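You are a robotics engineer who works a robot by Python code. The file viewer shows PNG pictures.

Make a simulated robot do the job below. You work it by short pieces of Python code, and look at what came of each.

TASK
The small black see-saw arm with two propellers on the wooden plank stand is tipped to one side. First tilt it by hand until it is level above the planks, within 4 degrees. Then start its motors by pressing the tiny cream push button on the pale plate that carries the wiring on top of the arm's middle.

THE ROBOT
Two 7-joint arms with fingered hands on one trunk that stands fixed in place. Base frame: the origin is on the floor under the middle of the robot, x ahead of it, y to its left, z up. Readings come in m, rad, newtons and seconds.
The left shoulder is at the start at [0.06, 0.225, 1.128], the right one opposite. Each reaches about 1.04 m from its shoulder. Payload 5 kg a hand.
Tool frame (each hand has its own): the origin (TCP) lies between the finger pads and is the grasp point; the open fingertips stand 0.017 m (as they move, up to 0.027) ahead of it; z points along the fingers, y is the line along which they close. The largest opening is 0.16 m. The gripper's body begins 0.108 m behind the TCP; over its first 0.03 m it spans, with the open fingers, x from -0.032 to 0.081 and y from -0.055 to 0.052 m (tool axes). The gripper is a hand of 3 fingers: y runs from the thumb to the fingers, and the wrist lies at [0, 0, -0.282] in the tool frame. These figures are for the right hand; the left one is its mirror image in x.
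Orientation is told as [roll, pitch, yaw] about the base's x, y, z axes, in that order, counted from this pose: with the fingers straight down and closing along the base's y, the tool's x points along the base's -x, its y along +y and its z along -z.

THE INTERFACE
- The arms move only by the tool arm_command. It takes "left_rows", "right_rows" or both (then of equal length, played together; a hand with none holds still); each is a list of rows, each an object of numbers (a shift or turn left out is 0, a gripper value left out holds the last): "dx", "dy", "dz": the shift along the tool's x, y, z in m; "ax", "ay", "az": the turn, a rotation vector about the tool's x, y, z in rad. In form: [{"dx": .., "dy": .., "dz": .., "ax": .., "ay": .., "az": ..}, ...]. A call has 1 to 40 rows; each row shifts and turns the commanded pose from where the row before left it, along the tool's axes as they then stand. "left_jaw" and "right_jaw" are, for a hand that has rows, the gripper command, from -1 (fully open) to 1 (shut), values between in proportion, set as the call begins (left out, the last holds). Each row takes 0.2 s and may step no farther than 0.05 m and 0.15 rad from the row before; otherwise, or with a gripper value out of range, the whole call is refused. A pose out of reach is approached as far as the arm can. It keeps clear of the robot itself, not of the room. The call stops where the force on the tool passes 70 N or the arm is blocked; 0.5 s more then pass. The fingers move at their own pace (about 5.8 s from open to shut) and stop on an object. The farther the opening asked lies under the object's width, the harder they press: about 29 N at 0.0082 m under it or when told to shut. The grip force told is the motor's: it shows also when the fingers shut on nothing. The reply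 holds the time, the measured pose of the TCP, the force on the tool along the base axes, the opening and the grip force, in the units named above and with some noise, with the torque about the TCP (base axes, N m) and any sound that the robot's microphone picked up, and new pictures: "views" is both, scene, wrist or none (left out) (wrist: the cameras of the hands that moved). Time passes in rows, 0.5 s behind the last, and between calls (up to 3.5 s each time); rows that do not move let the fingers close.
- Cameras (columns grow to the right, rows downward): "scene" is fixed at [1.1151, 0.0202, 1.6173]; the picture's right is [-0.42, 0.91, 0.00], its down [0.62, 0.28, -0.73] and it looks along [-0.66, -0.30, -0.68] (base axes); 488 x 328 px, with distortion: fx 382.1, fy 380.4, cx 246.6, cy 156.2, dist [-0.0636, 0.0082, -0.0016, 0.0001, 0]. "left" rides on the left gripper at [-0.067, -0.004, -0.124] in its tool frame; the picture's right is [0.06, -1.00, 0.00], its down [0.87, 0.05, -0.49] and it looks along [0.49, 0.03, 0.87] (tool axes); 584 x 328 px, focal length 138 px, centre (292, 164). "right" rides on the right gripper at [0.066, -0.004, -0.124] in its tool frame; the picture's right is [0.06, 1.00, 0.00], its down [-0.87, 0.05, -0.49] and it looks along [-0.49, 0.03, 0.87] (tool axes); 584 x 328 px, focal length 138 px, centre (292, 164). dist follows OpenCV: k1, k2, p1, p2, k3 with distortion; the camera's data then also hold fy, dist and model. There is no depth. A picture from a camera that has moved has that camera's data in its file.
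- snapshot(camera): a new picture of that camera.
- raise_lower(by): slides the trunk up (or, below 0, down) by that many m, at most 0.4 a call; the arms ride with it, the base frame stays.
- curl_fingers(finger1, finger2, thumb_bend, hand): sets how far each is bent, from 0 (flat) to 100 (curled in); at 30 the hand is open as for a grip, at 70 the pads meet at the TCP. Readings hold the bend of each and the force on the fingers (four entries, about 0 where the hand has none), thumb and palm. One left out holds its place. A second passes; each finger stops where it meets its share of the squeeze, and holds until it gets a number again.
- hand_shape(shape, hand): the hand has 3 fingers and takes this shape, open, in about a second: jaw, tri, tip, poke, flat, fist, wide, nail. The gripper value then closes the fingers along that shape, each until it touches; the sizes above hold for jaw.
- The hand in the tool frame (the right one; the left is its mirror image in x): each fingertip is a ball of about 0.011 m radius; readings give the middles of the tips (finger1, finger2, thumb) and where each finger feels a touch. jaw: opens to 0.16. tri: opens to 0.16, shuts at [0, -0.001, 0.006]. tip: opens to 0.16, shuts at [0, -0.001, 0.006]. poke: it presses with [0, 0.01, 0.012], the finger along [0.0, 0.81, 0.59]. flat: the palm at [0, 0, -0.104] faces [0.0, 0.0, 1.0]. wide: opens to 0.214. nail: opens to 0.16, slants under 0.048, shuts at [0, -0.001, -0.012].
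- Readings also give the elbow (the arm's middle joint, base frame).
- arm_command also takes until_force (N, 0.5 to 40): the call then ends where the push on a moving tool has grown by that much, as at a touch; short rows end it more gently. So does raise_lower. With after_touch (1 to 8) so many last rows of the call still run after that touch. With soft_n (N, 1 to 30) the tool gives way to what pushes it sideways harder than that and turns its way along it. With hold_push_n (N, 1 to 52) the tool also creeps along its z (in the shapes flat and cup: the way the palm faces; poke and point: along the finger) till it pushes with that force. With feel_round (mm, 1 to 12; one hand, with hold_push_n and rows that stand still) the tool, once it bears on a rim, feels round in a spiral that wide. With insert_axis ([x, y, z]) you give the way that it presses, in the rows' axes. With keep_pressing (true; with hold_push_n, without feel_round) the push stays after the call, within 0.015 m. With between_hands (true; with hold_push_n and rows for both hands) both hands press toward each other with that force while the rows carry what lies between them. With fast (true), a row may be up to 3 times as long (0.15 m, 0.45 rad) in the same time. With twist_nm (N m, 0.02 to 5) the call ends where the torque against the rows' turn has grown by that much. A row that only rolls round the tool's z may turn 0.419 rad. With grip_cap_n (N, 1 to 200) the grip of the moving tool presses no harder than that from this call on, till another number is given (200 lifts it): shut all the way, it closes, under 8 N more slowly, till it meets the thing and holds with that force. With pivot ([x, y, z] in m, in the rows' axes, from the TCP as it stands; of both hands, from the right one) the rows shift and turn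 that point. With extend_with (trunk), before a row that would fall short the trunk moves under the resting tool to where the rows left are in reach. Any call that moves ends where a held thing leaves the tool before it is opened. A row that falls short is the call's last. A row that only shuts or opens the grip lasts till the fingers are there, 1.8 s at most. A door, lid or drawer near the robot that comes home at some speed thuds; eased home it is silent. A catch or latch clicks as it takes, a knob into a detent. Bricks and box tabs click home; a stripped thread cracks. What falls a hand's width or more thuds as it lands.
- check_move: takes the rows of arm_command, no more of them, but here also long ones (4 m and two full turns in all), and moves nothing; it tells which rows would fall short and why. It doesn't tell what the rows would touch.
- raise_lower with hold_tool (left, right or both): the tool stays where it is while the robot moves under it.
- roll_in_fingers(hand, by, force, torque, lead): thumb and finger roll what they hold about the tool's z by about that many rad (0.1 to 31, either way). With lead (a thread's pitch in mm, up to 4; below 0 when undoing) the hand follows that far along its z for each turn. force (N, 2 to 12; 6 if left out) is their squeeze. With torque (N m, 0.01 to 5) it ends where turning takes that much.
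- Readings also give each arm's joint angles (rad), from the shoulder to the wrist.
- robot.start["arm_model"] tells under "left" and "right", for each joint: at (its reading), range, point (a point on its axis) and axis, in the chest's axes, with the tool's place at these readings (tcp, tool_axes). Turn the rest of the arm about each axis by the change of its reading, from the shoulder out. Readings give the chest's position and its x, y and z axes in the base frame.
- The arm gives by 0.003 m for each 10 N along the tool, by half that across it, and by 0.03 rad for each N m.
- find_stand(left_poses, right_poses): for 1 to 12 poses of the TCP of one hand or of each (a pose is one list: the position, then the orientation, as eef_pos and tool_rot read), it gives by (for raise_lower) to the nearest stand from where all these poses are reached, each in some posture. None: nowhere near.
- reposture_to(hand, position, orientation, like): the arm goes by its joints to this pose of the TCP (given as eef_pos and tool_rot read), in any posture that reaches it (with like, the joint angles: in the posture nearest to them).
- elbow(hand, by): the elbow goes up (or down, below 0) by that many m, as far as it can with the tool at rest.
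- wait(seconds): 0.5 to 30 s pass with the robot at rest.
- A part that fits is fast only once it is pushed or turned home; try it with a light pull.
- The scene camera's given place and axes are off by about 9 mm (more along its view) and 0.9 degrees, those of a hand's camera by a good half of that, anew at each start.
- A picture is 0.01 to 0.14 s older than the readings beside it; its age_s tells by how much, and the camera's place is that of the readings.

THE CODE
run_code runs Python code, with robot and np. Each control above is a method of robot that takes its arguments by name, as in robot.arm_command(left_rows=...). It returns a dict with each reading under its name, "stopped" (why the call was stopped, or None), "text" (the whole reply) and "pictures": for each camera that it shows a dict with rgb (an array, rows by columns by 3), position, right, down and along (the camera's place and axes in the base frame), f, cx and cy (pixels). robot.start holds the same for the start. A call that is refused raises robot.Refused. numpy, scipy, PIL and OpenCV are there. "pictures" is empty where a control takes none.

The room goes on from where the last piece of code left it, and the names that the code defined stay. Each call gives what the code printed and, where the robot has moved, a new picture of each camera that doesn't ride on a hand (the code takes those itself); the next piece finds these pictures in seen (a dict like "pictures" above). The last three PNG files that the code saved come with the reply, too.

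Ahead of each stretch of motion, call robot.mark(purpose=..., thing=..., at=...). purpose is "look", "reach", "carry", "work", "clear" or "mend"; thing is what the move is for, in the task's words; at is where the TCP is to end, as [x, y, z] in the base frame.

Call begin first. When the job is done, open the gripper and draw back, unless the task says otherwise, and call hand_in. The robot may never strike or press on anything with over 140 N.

Request:
begin()

```text
The code runs in /workdir/runs/start0.
time_s: 0.0
left_eef_pos: [0.4488, -0.0159, 1.2718]
left_tool_rot: [0.002, 0.001, -0.001]
left_force: [-0.5, -0.1, 0.7]
left_ft_torque: [-0.03, -0.03, 0.0]
left_opening: 0.1601
left_finger_force: 0.0
left_shape: jaw
left_bend: [30.0, 30.0, 30.0]
left_finger forces: [0.1, 0.0, 0.1, 0.0, 0.0, 0.1]
left_fingertips: [[-0.0153, 0.0901, 0.0062], [0.0153, 0.0913, 0.0062], [0.0005, -0.0919, 0.0047]]
left_joint angles: [-0.749, 0.38, 0.017, 1.415, -0.887, 1.941, 1.731]
left_elbow: [0.1961, 0.2318, 1.5054]
right_eef_pos: [0.3725, -0.3796, 1.2193]
right_tool_rot: [0.0, 0.0, 0.0]
right_force: [0.9, -0.6, 0.3]
right_ft_torque: [-0.03, -0.02, -0.02]
right_opening: 0.1595
right_finger_force: 0.0
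right_shape: jaw
right_bend: [30.0, 30.0, 30.0]
right_finger forces: [0.0, 0.0, 0.0, 0.0, 0.0, 0.1]
right_fingertips: [[0.015, 0.0893, 0.0073], [-0.0152, 0.0906, 0.0072], [-0.0003, -0.0916, 0.0047]]
right_joint angles: [-0.003, -0.204, -0.051, 1.876, -0.904, 1.758, -2.119]
right_elbow: [0.0163, -0.3631, 1.5045]
trunk travel left (down, up): [-0.516, 0.074]
chest position: [0.0, 0.0008, 1.1277]
chest axes: [[1.0, -0.0002, 0.0], [0.0002, 1.0, 0.0001], [0.0, -0.0001, 1.0]]
at 0 s; pictures: scene
```

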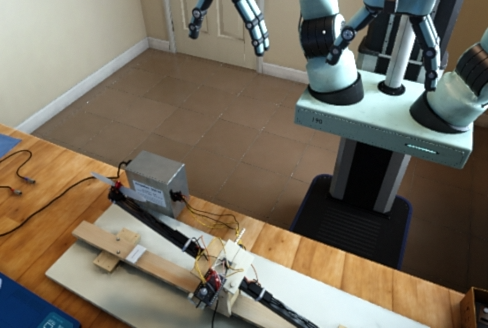

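```python
from PIL import Image
import cv2, json
print(robot.start.keys())
print(robot.start['arm_model'])
pics={}
for c in ['scene','left','right']:
    r=robot.snapshot(camera=c)
    p=r['pictures'][c]; pics[c]=p
    print(c,{k:v for k,v in p.items() if k!='rgb'})
    im=Image.fromarray(p['rgb']); im=im.resize((im.width*3,im.height*3),Image.LANCZOS); im.save(f'{c}0.png')
```

```text
dict_keys(['stopped', 'text', 'time_s', 'left_eef_pos', 'left_tool_rot', 'left_force', 'left_ft_torque', 'left_opening', 'left_finger_force', 'left_shape', 'left_bend', 'left_finger forces', 'left_fingertips', 'left_joint angles', 'left_elbow', 'right_eef_pos', 'right_tool_rot', 'right_force', 'right_ft_torque', 'right_opening', 'right_finger_force', 'right_shape', 'right_bend', 'right_finger forces', 'right_fingertips', 'right_joint angles', 'right_elbow', 'trunk travel left (down, up)', 'chest position', 'chest axes', 'pictures', 'arm_model'])
{'left': {'at': [-0.74892, 0.38118, 0.01728, 1.41564, -0.8868, 1.94133, 1.73172], 'range': [[-2.25147, 2.25147], [-1.46608, 2.05949], [-2.56563, 2.56563], [0.03491, 2.56563], [-2.86234, 2.86234], [-2.86234, 2.86234], [-3.00197, 3.00197]], 'point': [[0.06, 0.1663, -0.1604], [0.06, 0.2249, 0.0001], [0.0928, 0.2346, 0.1156], [0.1954, 0.2287, 0.3802], [0.2812, 0.1557, 0.4202], [0.4499, -0.0153, 0.4254], [0.4499, -0.0154, 0.3554]], 'axis': [[0.0, 0.343, 0.9394], [0.6809, 0.688, -0.2512], [-0.2724, -0.0804, -0.9588], [0.6925, 0.6754, -0.2534], [-0.702, 0.7118, -0.0213], [0.1392, 0.8549, 0.4997], [0.0005, 0.0004, 1.0]], 'slides': [False, False, False, False, False, False, False], 'tcp': [0.4498, -0.0155, 0.1436], 'tool_axes': [[-1.0, 0.0002, 0.0005], [0.0002, 1.0, -0.0004], [-0.0005, -0.0004, -1.0]]}, 'right': {'at': [-0.00419, -0.20368, -0.05009, 1.87658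, -0.90495, 1.75737, -2.11935], 'range': [[-2.25147, 2.25147], [-1.46608, 2.05949], [-2.56563, 2.56563], [0.03491, 2.56563], [-2.86234, 2.86234], [-2.86234, 2.86234], [-3.00197, 3.00197]], 'point': [[0.06, -0.1662, -0.1603], [0.06, -0.2247, 0.0001], [0.0356, -0.2653, 0.1109], [0.0168, -0.3643, 0.3763], [0.1331, -0.3788, 0.3999], [0.3719, -0.3802, 0.3732], [0.3719, -0.3802, 0.3032]], 'axis': [[0.0, 0.3428, -0.9394], [-0.0042, 0.9394, 0.3428], [-0.2023, -0.3365, 0.9197], [0.0449, 0.9349, 0.352], [0.9938, -0.0059, -0.111], [0.4518, 0.7387, -0.5001], [0.0001, 0.0, -1.0]], 'slides': [False, False, False, False, False, False, False], 'tcp': [0.3719, -0.3802, 0.0915], 'tool_axes': [[-1.0, 0.0003, -0.0001], [0.0003, 1.0, 0.0], [0.0001, 0.0, -1.0]]}}
scene {'position': array([1.1151, 0.0202, 1.6173]), 'right': array([-0.4161,  0.9093,  0.    ]), 'down': array([ 0.6216,  0.2844, -0.7299]), 'along': array([-0.6637, -0.3037, -0.6836]), 'f': 382.1, 'cx': 246.6, 'cy': 156.2, 'fy': 380.4, 'dist': array([-0.0636,  0.0082, -0.0016,  0.0001,  0.    ]), 'model': 'radial', 'age_s': 0.032}
left {'position': array([ 0.5172, -0.0193,  1.3956]), 'right': array([-0.0619, -0.998 ,  0.0012]), 'down': array([-0.8683,  0.0545,  0.4931]), 'along': array([-0.4921,  0.0295, -0.87  ]), 'f': 138.1, 'cx': 292.0, 'cy': 164.0, 'age_s': 0.031}
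right {'position': array([ 0.3053, -0.3857,  1.3447]), 'right': array([-0.0618,  0.9981,  0.0017]), 'down': array([0.8696, 0.053 , 0.491 ]), 'along': array([ 0.49  ,  0.0317, -0.8711]), 'f': 138.1, 'cx': 292.0, 'cy': 164.0, 'age_s': 0.047}
at 0 s; pictures: scene0.png, left0.png, right0.png
```

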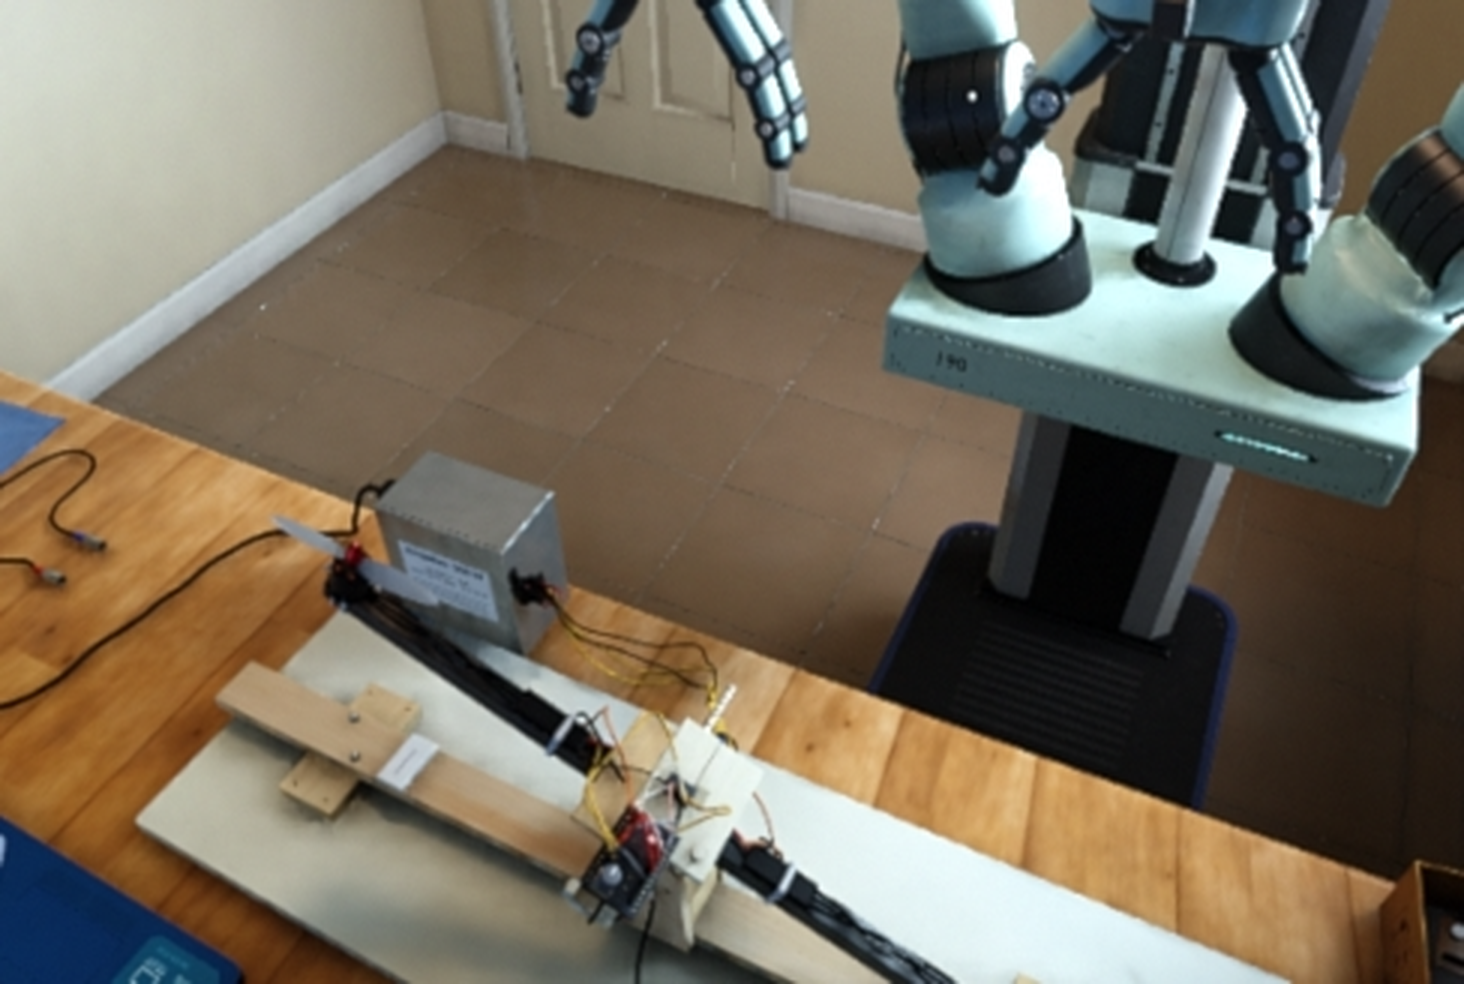

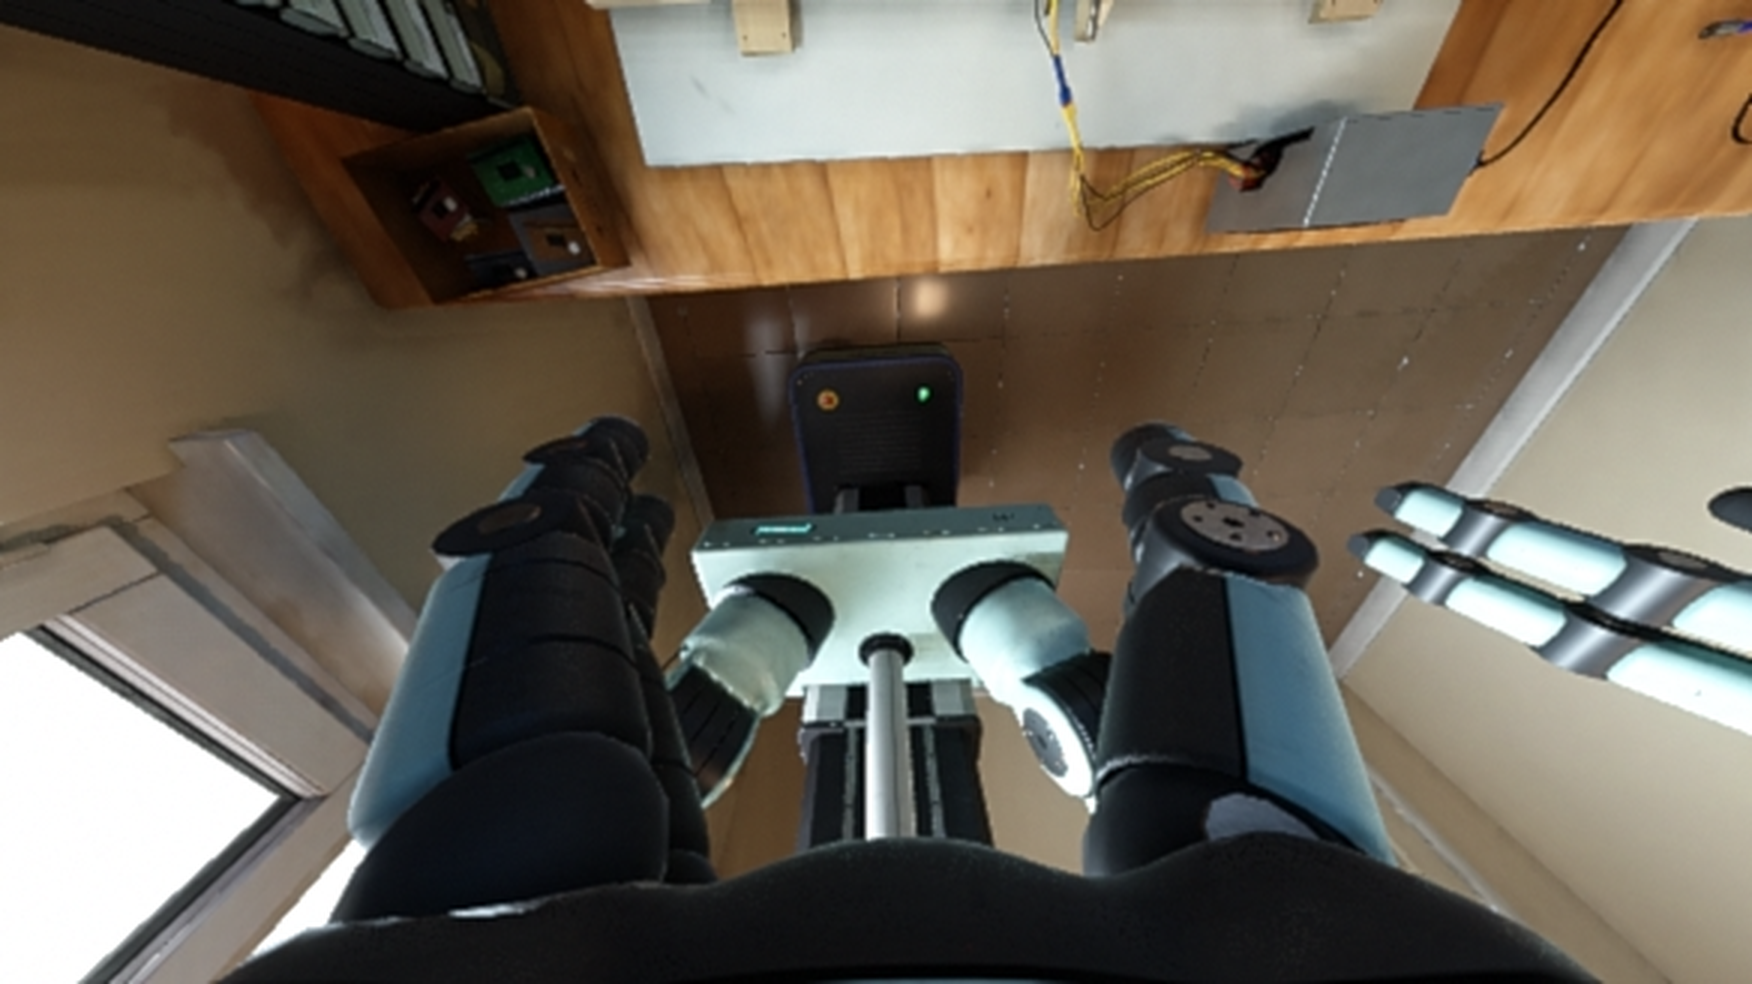

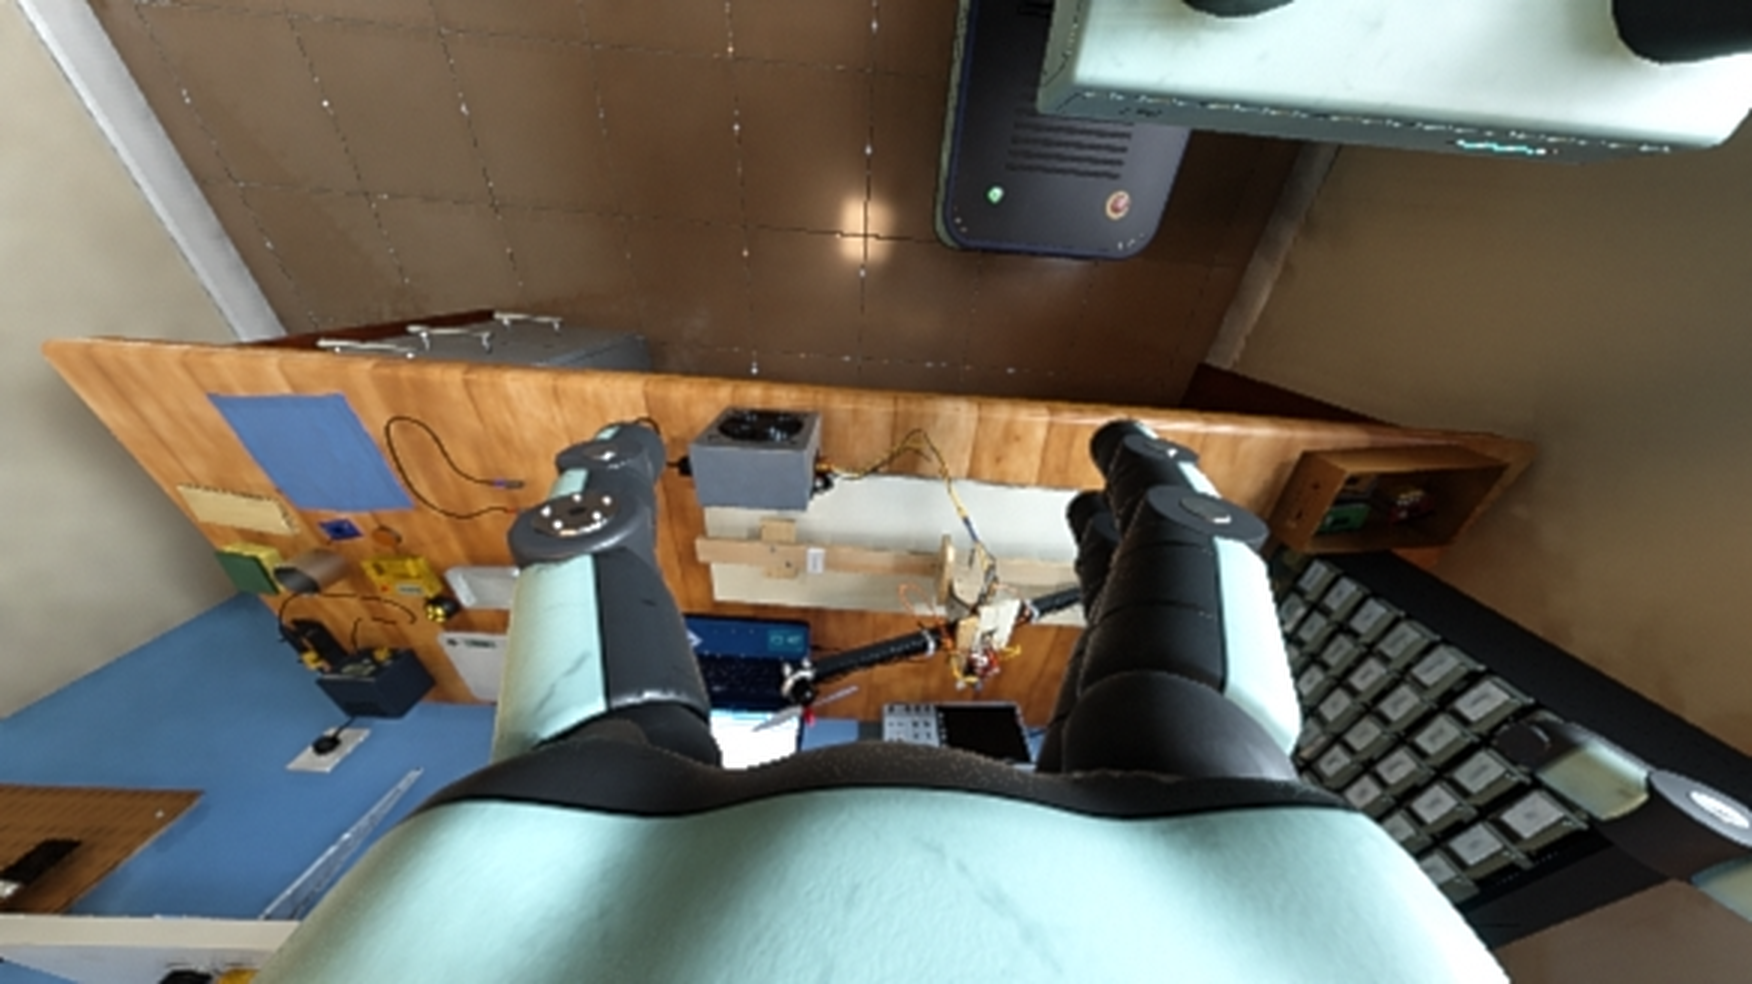

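```python
def avg(c,n=8):
    ps=[robot.snapshot(camera=c)['pictures'][c] for _ in range(n)]
    p=dict(ps[-1]); p['rgb']=np.mean([q['rgb'].astype(float) for q in ps],0).clip(0,255).astype(np.uint8)
    for k in ['position','right','down','along']:
        p[k]=np.mean([q[k] for q in ps],0)
    return p
def crop(p,x0,y0,x1,y1,s,name,grid=10,gamma=1.0,marks=()):
    a=p['rgb'][y0:y1,x0:x1]
    if gamma!=1: a=(255*(a/255.)**gamma).astype(np.uint8)
    a=cv2.resize(a,None,fx=s,fy=s,interpolation=cv2.INTER_CUBIC).copy()
    if grid:
        for x in range((x0//grid+1)*grid,x1,grid):
            X=int((x-x0+.5)*s); cv2.line(a,(X,0),(X,8),(0,255,0),1); cv2.putText(a,str(x),(X-12,20),0,0.4,(0,255,0),1)
        for y in range((y0//grid+1)*grid,y1,grid):
            Y=int((y-y0+.5)*s); cv2.line(a,(0,Y),(8,Y),(0,255,0),1); cv2.putText(a,str(y),(10,Y+4),0,0.4,(0,255,0),1)
    for m in marks:
        cv2.circle(a,(int((m[0]-x0+.5)*s),int((m[1]-y0+.5)*s)),3,(255,0,255),-1)
    Image.fromarray(a).save(name)
def ray(p,u,v):
    if 'dist' in p:
        K=np.array([[p['f'],0,p['cx']],[0,p['fy'],p['cy']],[0,0,1]])
        x,y=cv2.undistortPoints(np.array([[[u,v]]],float),K,np.array(p['dist']))[0,0]
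    else: x,y=(u-p['cx'])/p['f'],(v-p['cy'])/p['f']
    d=x*p['right']+y*p['down']+p['along']; return np.array(p['position']),d/np.linalg.norm(d)
def proj(p,P):
    d=np.array(P)-p['position']; X=np.array([d@p['right'],d@p['down'],d@p['along']])
    K=np.array([[p['f'],0,p['cx']],[0,p.get('fy',p['f']),p['cy']],[0,0,1]])
    return cv2.projectPoints(X[None],np.zeros(3),np.zeros(3),K,np.array(p.get('dist',np.zeros(5))))[0][0,0]
def tri(*obs):
    A=np.zeros((3,3));b=np.zeros(3);R=[ray(*o) for o in obs]
    for o,d in R:
        M=np.eye(3)-np.outer(d,d);A+=M;b+=M@o
    P=np.linalg.solve(A,b)
    return P.round(4),[round(np.linalg.norm(np.cross(P-o,d)),4) for o,d in R]
def onz(p,u,v,z):
    o,d=ray(p,u,v);return (o+d*(z-o[2])/d[2]).round(4)
S0=avg('scene');R0=avg('right');L0=avg('left')
crop(S0,80,150,230,290,8,'a.png',gamma=.8)
crop(S0,170,218,330,328,9,'b.png',gamma=.8)
crop(R0,220,150,380,260,9,'c.png',gamma=.8)
print(robot.snapshot(camera='scene')['text'])
```

```text
taken
at 0 s; pictures: a.png, b.png, c.png
```

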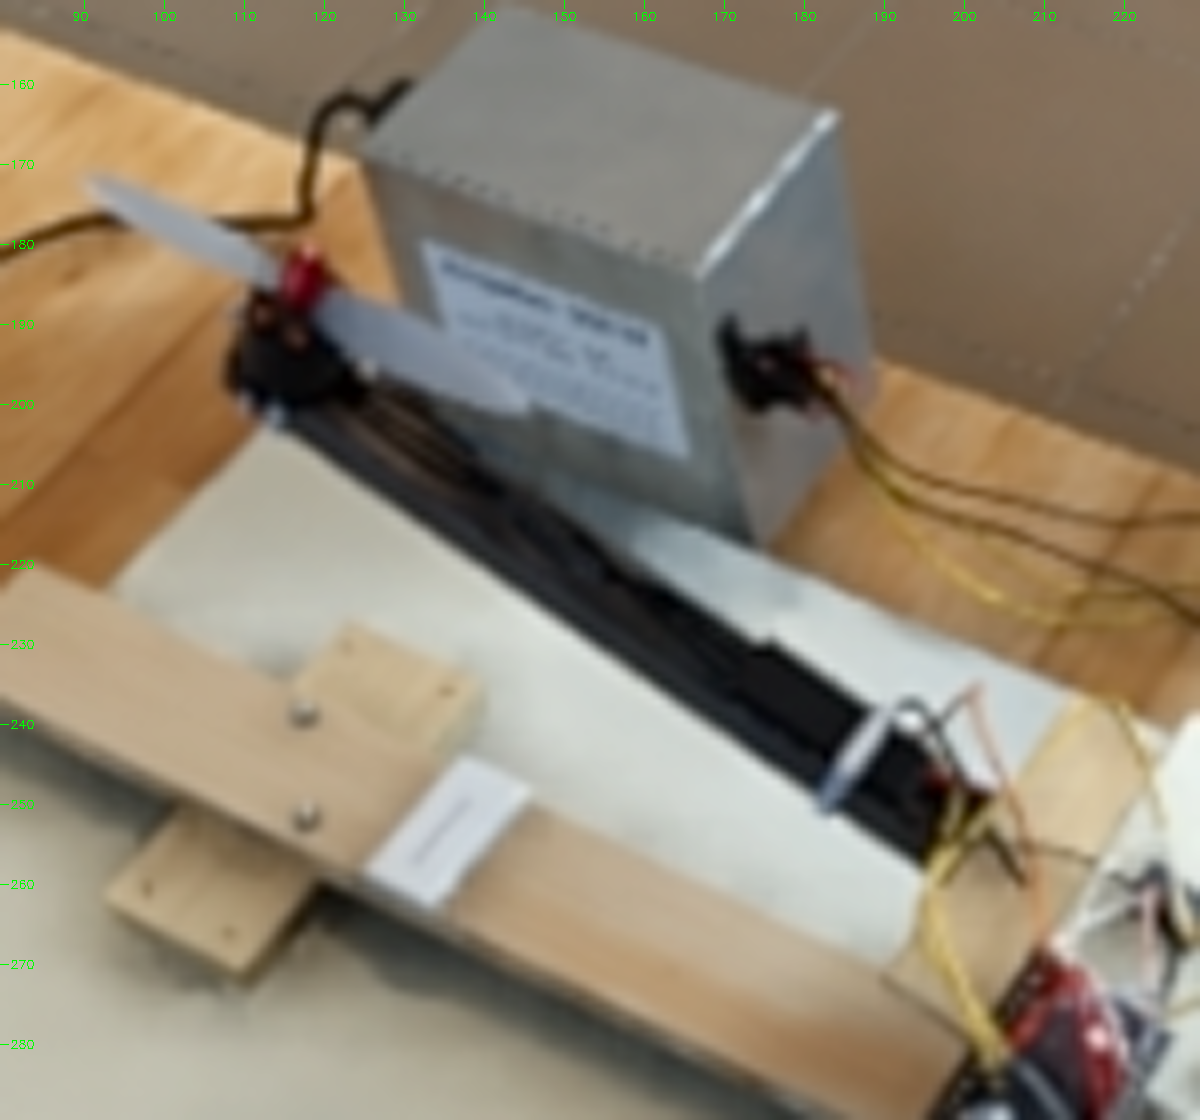

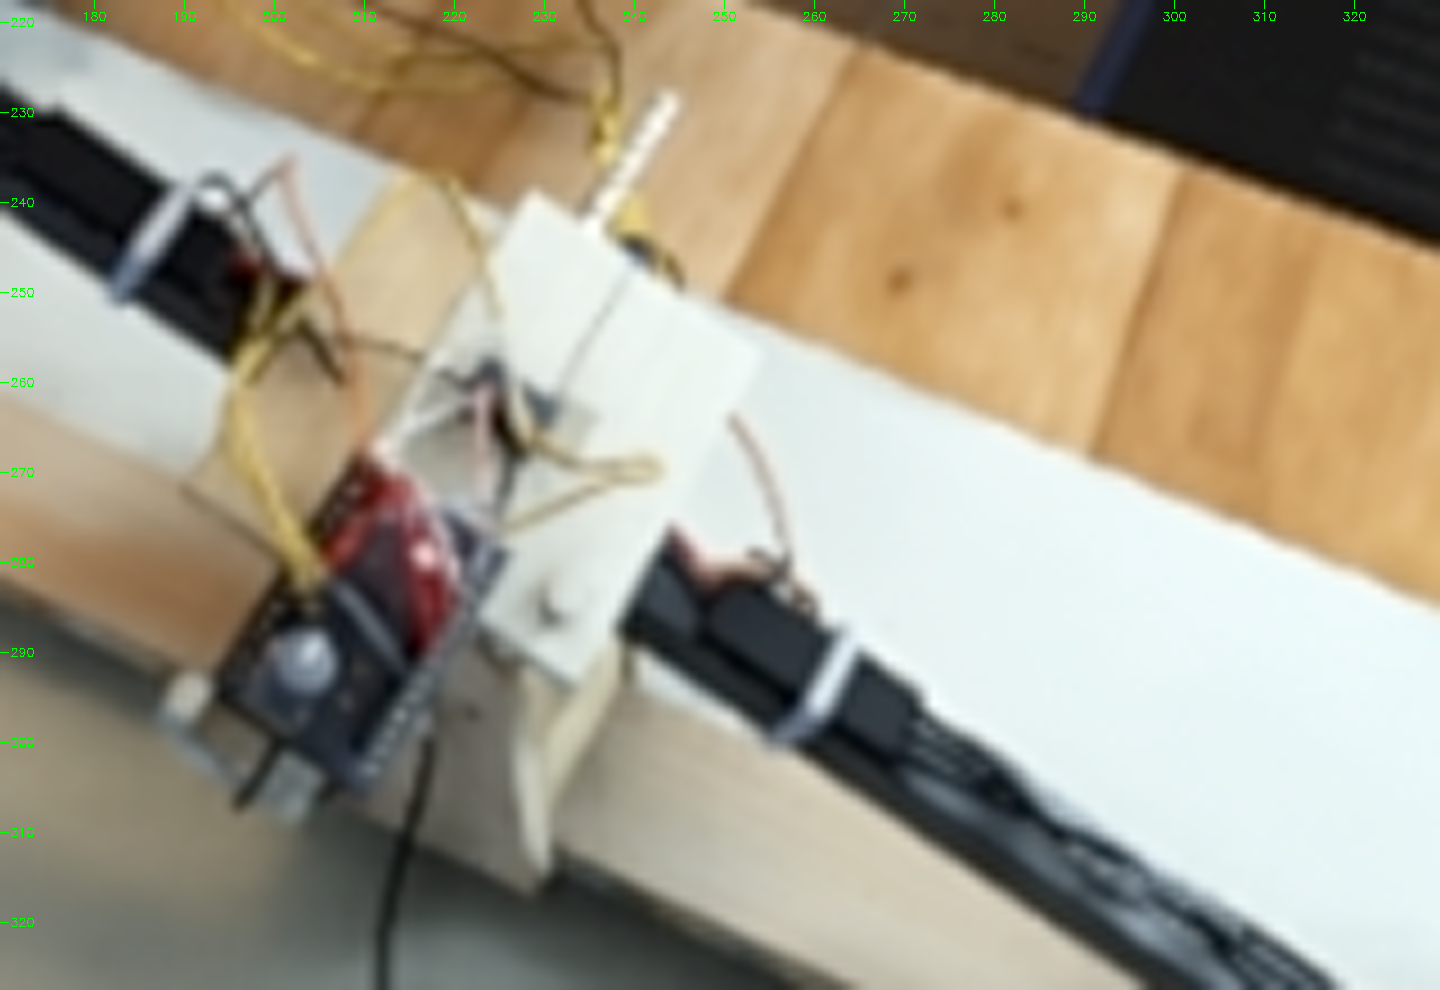

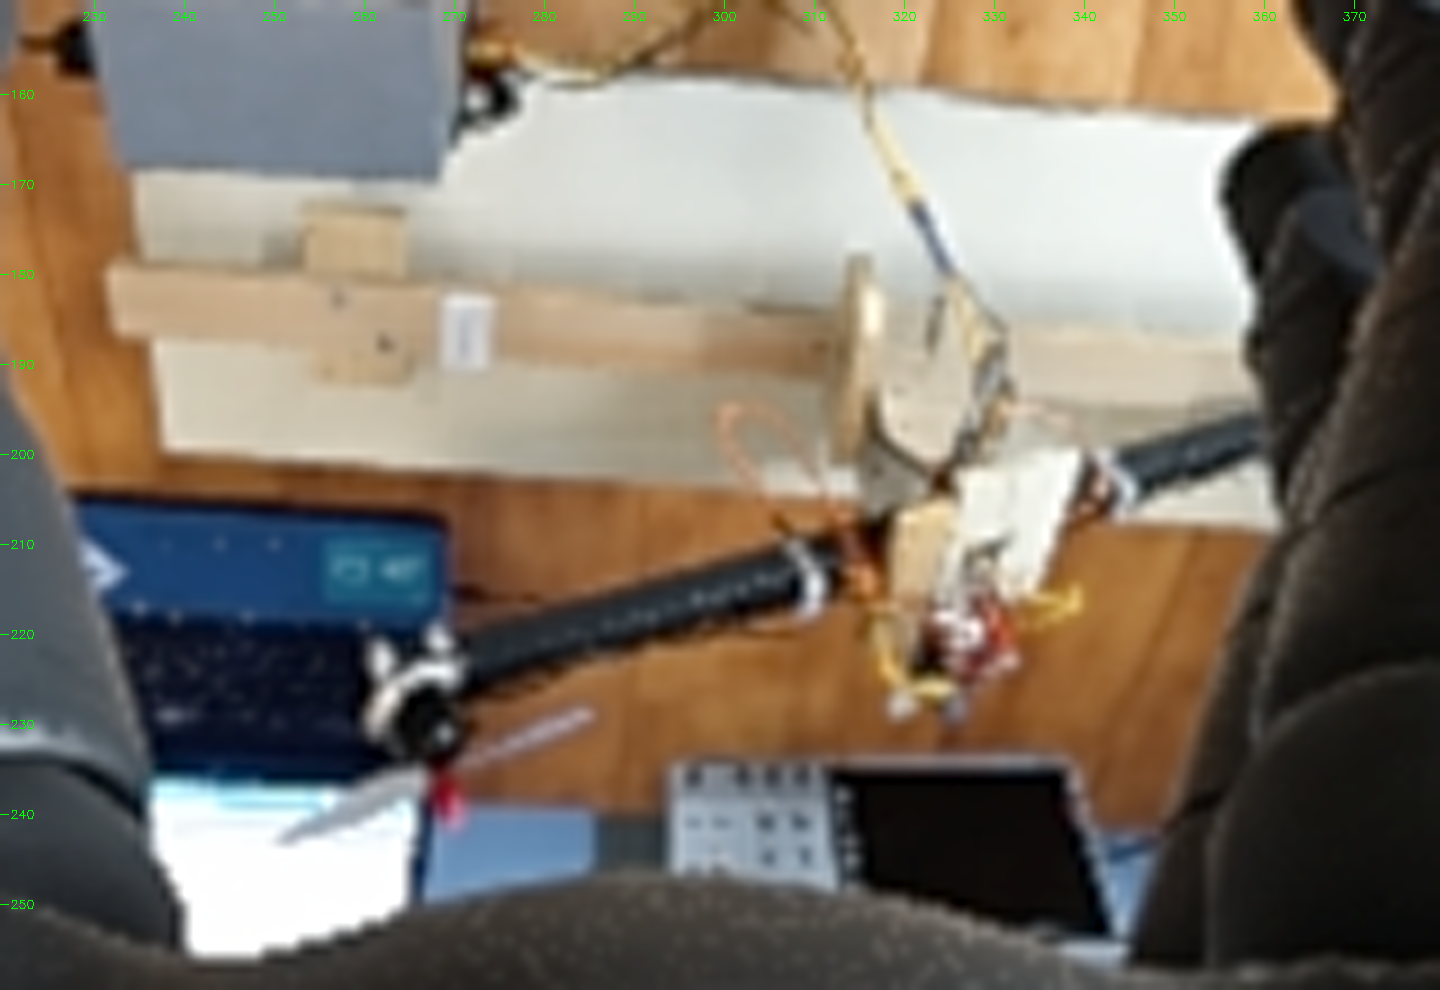

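```python
pairs={'spin':((118,183),(269.3,238.5)),'propA':((90.5,171.5),(250.5,243)),'propB':((146,200.5),(285.5,228.8)),
'screw1':((117.3,238.7),(257,182.8)),'screw2':((117.7,251.8),(262.2,187.7)),
'lab1':((138,244),(268.5,182.3)),'lab2':((146,248),(274.3,182.5)),'lab3':((133.5,262.5),(274,190.5)),
'pl1':((229,238.7),(326,202)),'pl2':((254,256),(339.5,199.5)),'pl3':((233.5,293.5),(334.5,215.5)),
'tieR':((187,243),(309.5,215.5)),'tieL':((262,292),(344.5,204.5)),
'psu1':((166.5,183.5),(268.3,169.5)),'psu2':((124.5,168),(232.5,168)),'knob':((203,291),(325.5,228)),'yel':((243,269.5),(339.5,216))}
for k,(a,b) in pairs.items(): print(k,tri((S0,*a),(R0,*b)))
crop(L0,180,0,520,110,5,'a.png',grid=20)
```

```text
spin (array([ 0.7536, -0.431 ,  1.0619]), [np.float64(0.0034), np.float64(0.0034)])
propA (array([ 0.7602, -0.491 ,  1.0754]), [np.float64(0.0031), np.float64(0.0031)])
propB (array([ 0.7469, -0.3769,  1.0278]), [np.float64(0.0047), np.float64(0.0047)])
screw1 (array([ 0.7361, -0.5298,  0.7855]), [np.float64(0.0048), np.float64(0.0048)])
screw2 (array([ 0.7673, -0.5052,  0.7835]), [np.float64(0.0052), np.float64(0.0052)])
lab1 (array([ 0.7276, -0.4708,  0.7872]), [np.float64(0.006), np.float64(0.006)])
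lab2 (array([ 0.7285, -0.4434,  0.7866]), [np.float64(0.0044), np.float64(0.0044)])
lab3 (array([ 0.7779, -0.445 ,  0.7894]), [np.float64(0.004), np.float64(0.004)])
pl1 (array([ 0.7033, -0.2164,  0.9318]), [np.float64(0.0061), np.float64(0.0061)])
pl2 (array([ 0.7076, -0.1543,  0.9101]), [np.float64(0.0048), np.float64(0.0048)])
pl3 (array([ 0.8033, -0.1559,  0.9123]), [np.float64(0.0047), np.float64(0.0047)])
tieR (array([ 0.761 , -0.281 ,  0.9538]), [np.float64(0.0042), np.float64(0.0042)])
tieL (array([ 0.7628, -0.1106,  0.8826]), [np.float64(0.0039), np.float64(0.0039)])
psu1 (array([ 0.5894, -0.4548,  0.8885]), [np.float64(0.0048), np.float64(0.0048)])
psu2 (array([ 0.5894, -0.5904,  0.8905]), [np.float64(0.0051), np.float64(0.0051)])
knob (array([ 0.8396, -0.1998,  0.9516]), [np.float64(0.0042), np.float64(0.0042)])
yel (array([ 0.7655, -0.1525,  0.9468]), [np.float64(0.0045), np.float64(0.0045)])
at 0 s; pictures: a.png
```

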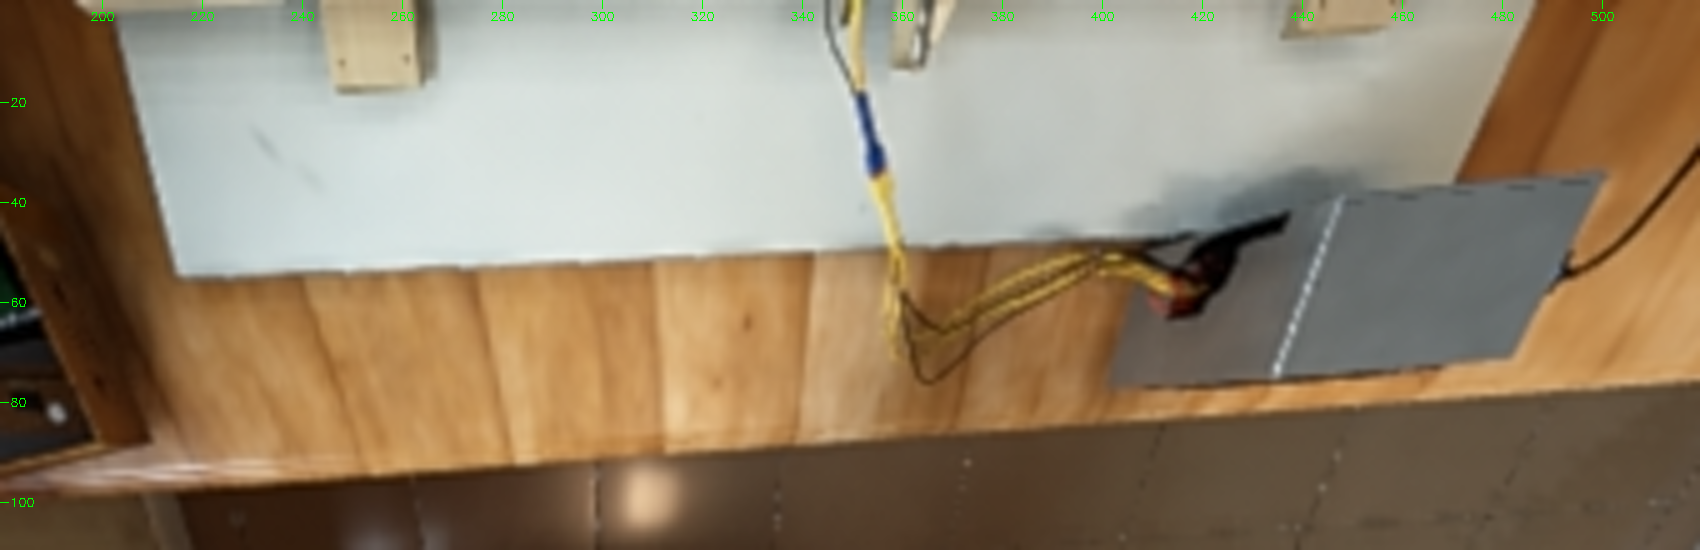

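```python
from scipy.spatial.transform import Rotation as Rot, Slerp
B=np.diag([-1.,1,-1])
def Rof(rpy): return Rot.from_euler('xyz',rpy).as_matrix()@B
def rpyof(R): return Rot.from_matrix(R@B).as_euler('xyz')
robot.mark(purpose='reach',thing='raised side of the see-saw arm',at=[0.755,-0.335,1.0])
r=robot.hand_shape(shape='poke',hand='right'); print(r['text'])
R1=avg('right');S1=avg('scene');L1=avg('left')
crop(R1,0,0,584,328,3,'a.png',grid=50)
crop(S1,170,0,300,80,8,'b.png')
crop(L1,430,110,584,280,6,'c.png')
```

```text
time_s: 1.6
left_eef_pos: [0.4489, -0.0158, 1.2718]
left_tool_rot: [0.002, 0.001, -0.001]
left_force: [-0.1, -0.1, 0.5]
left_ft_torque: [0.0, -0.02, 0.0]
left_opening: 0.1601
left_finger_force: 0.1
left_shape: jaw
left_bend: [30.0, 30.0, 30.0]
left_finger forces: [0.1, 0.1, 0.0, 0.1, 0.1, 0.1]
left_fingertips: [[-0.0153, 0.0901, 0.0062], [0.0153, 0.0913, 0.0062], [0.0005, -0.0919, 0.0047]]
left_joint angles: [-0.749, 0.38, 0.017, 1.415, -0.887, 1.941, 1.731]
left_elbow: [0.1961, 0.2318, 1.5054]
right_eef_pos: [0.3726, -0.3796, 1.2193]
right_tool_rot: [0.0, 0.0, 0.0]
right_force: [0.3, -0.6, -0.9]
right_ft_torque: [-0.01, 0.01, -0.01]
right_opening: 0.0002
right_finger_force: 0.0
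right_shape: poke
right_bend: [71.0, 71.0, 100.0]
right_finger forces: [0.0, 0.0, 0.0, 0.0, 0.0, 0.0]
right_fingertips: [[0.0152, 0.0239, -0.0212], [-0.0158, 0.0244, -0.0219], [0.0005, 0.0282, -0.0187]]
right_joint angles: [-0.003, -0.204, -0.051, 1.876, -0.904, 1.758, -2.121]
right_elbow: [0.0163, -0.3631, 1.5045]
trunk travel left (down, up): [-0.516, 0.074]
chest position: [0.0, 0.0008, 1.1277]
chest axes: [[1.0, 0.0, 0.0], [0.0, 1.0, 0.0001], [0.0, -0.0001, 1.0]]
at 2 s; pictures: scene, a.png, b.png, c.png
```

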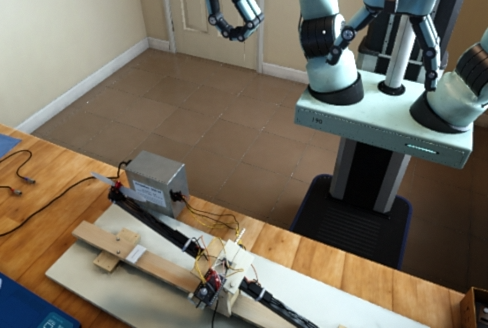

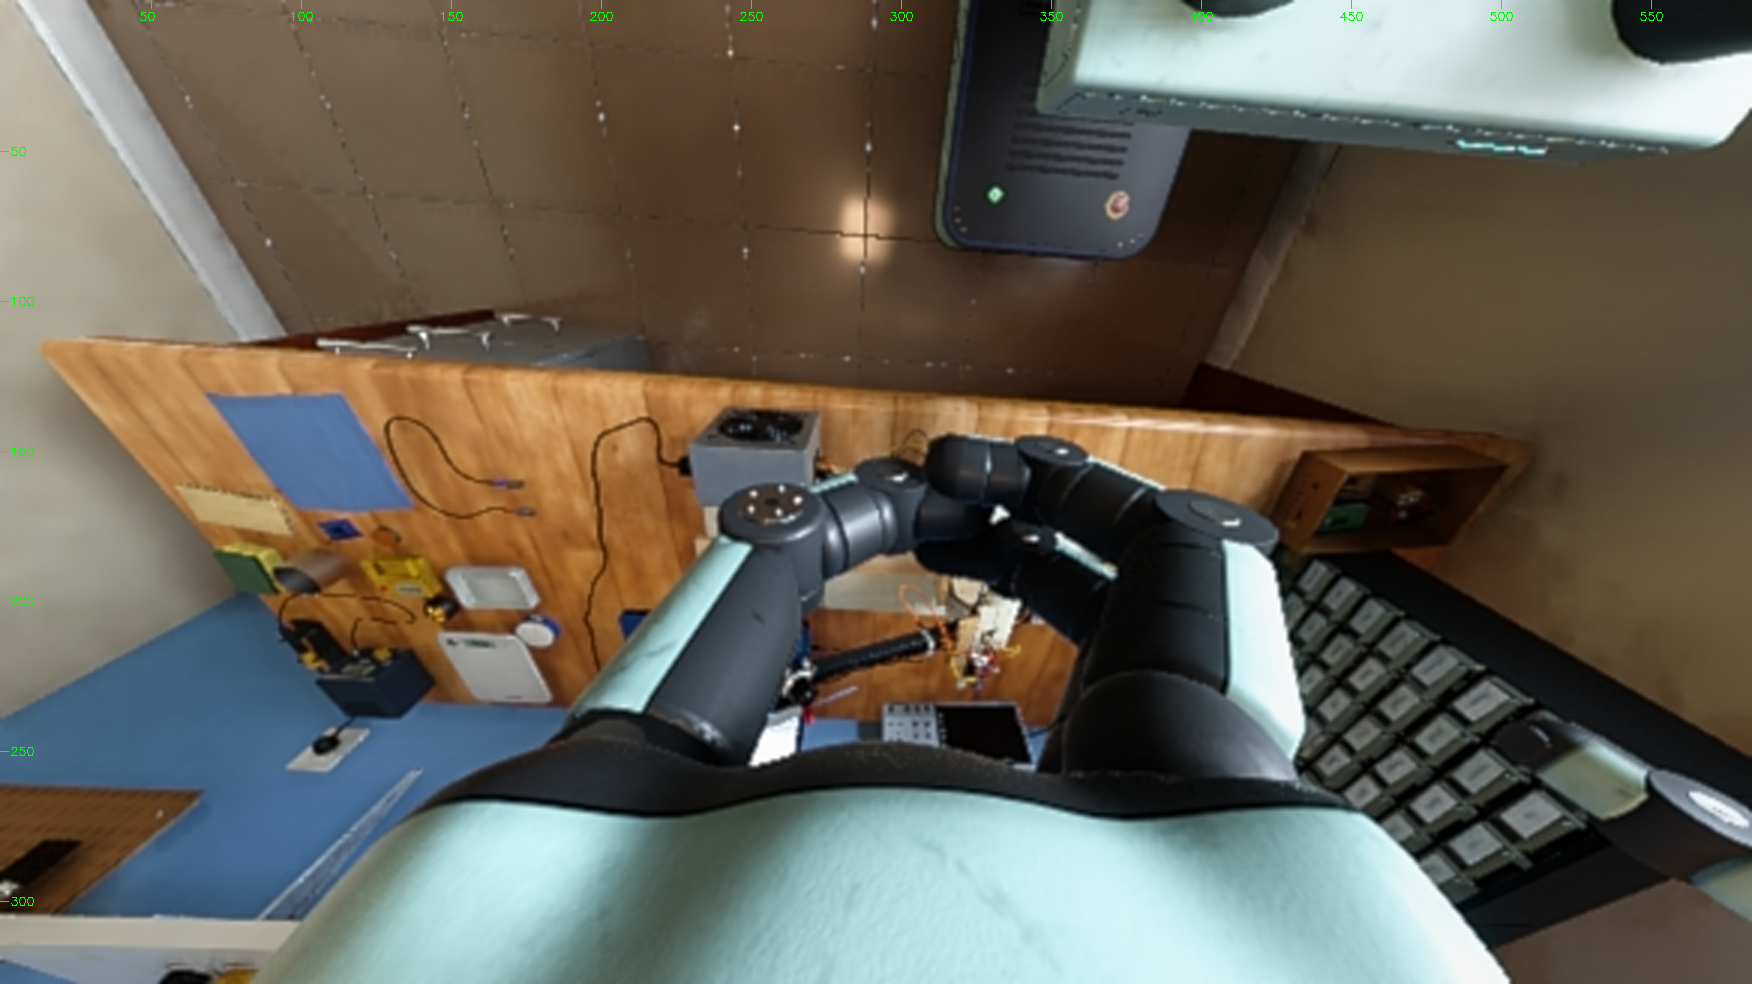

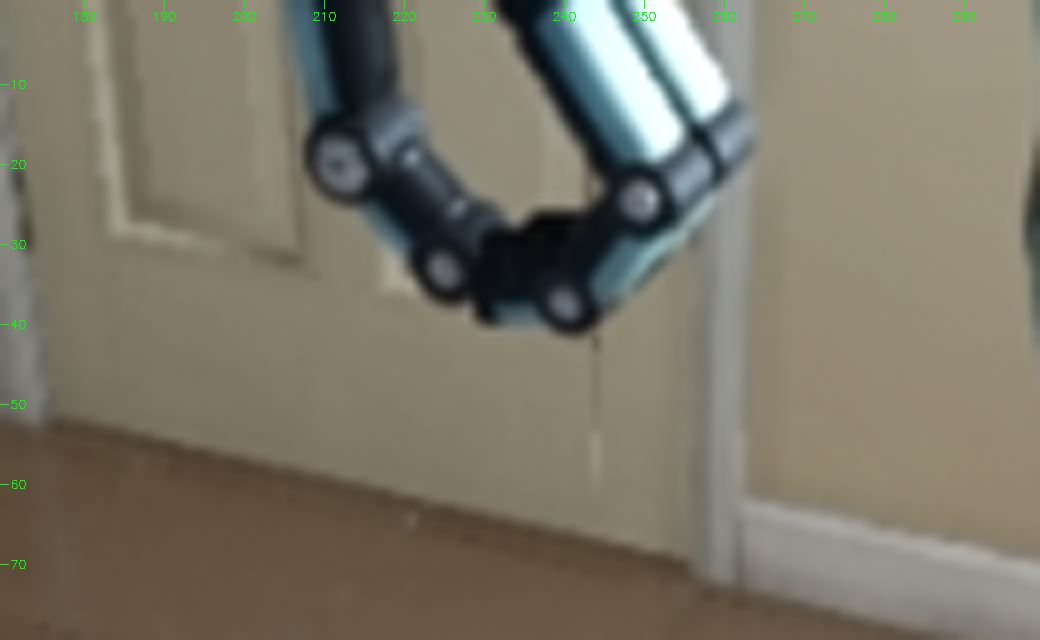

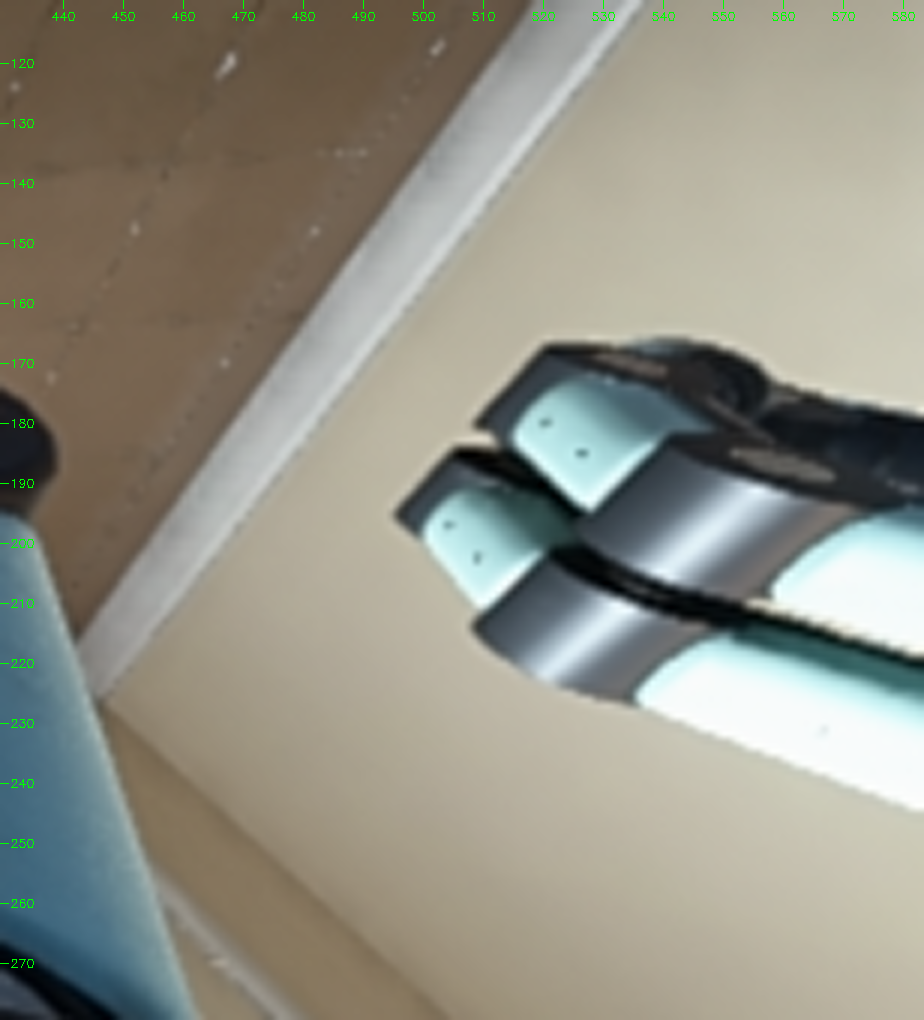

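```python
r=robot.snapshot(camera='right'); print({k:v for k,v in r.items() if k!='pictures'})
R1=avg('right');S1=avg('scene')
crop(R1,150,100,450,280,4,'a.png',grid=50)
Rr=Rof([0,0,0]);pr=np.array([0.3726,-0.3796,1.2193])
crop(S1,170,0,300,80,8,'b.png',marks=[proj(S1,pr+Rr@np.array(t)) for t in [[0,0.01,0.012],[0.0005, 0.0282, -0.0187],[-0.0158, 0.0244, -0.0219]]])
```

```text
{'stopped': None, 'text': 'taken', 'taken': ''}
at 2 s; pictures: a.png, b.png
```

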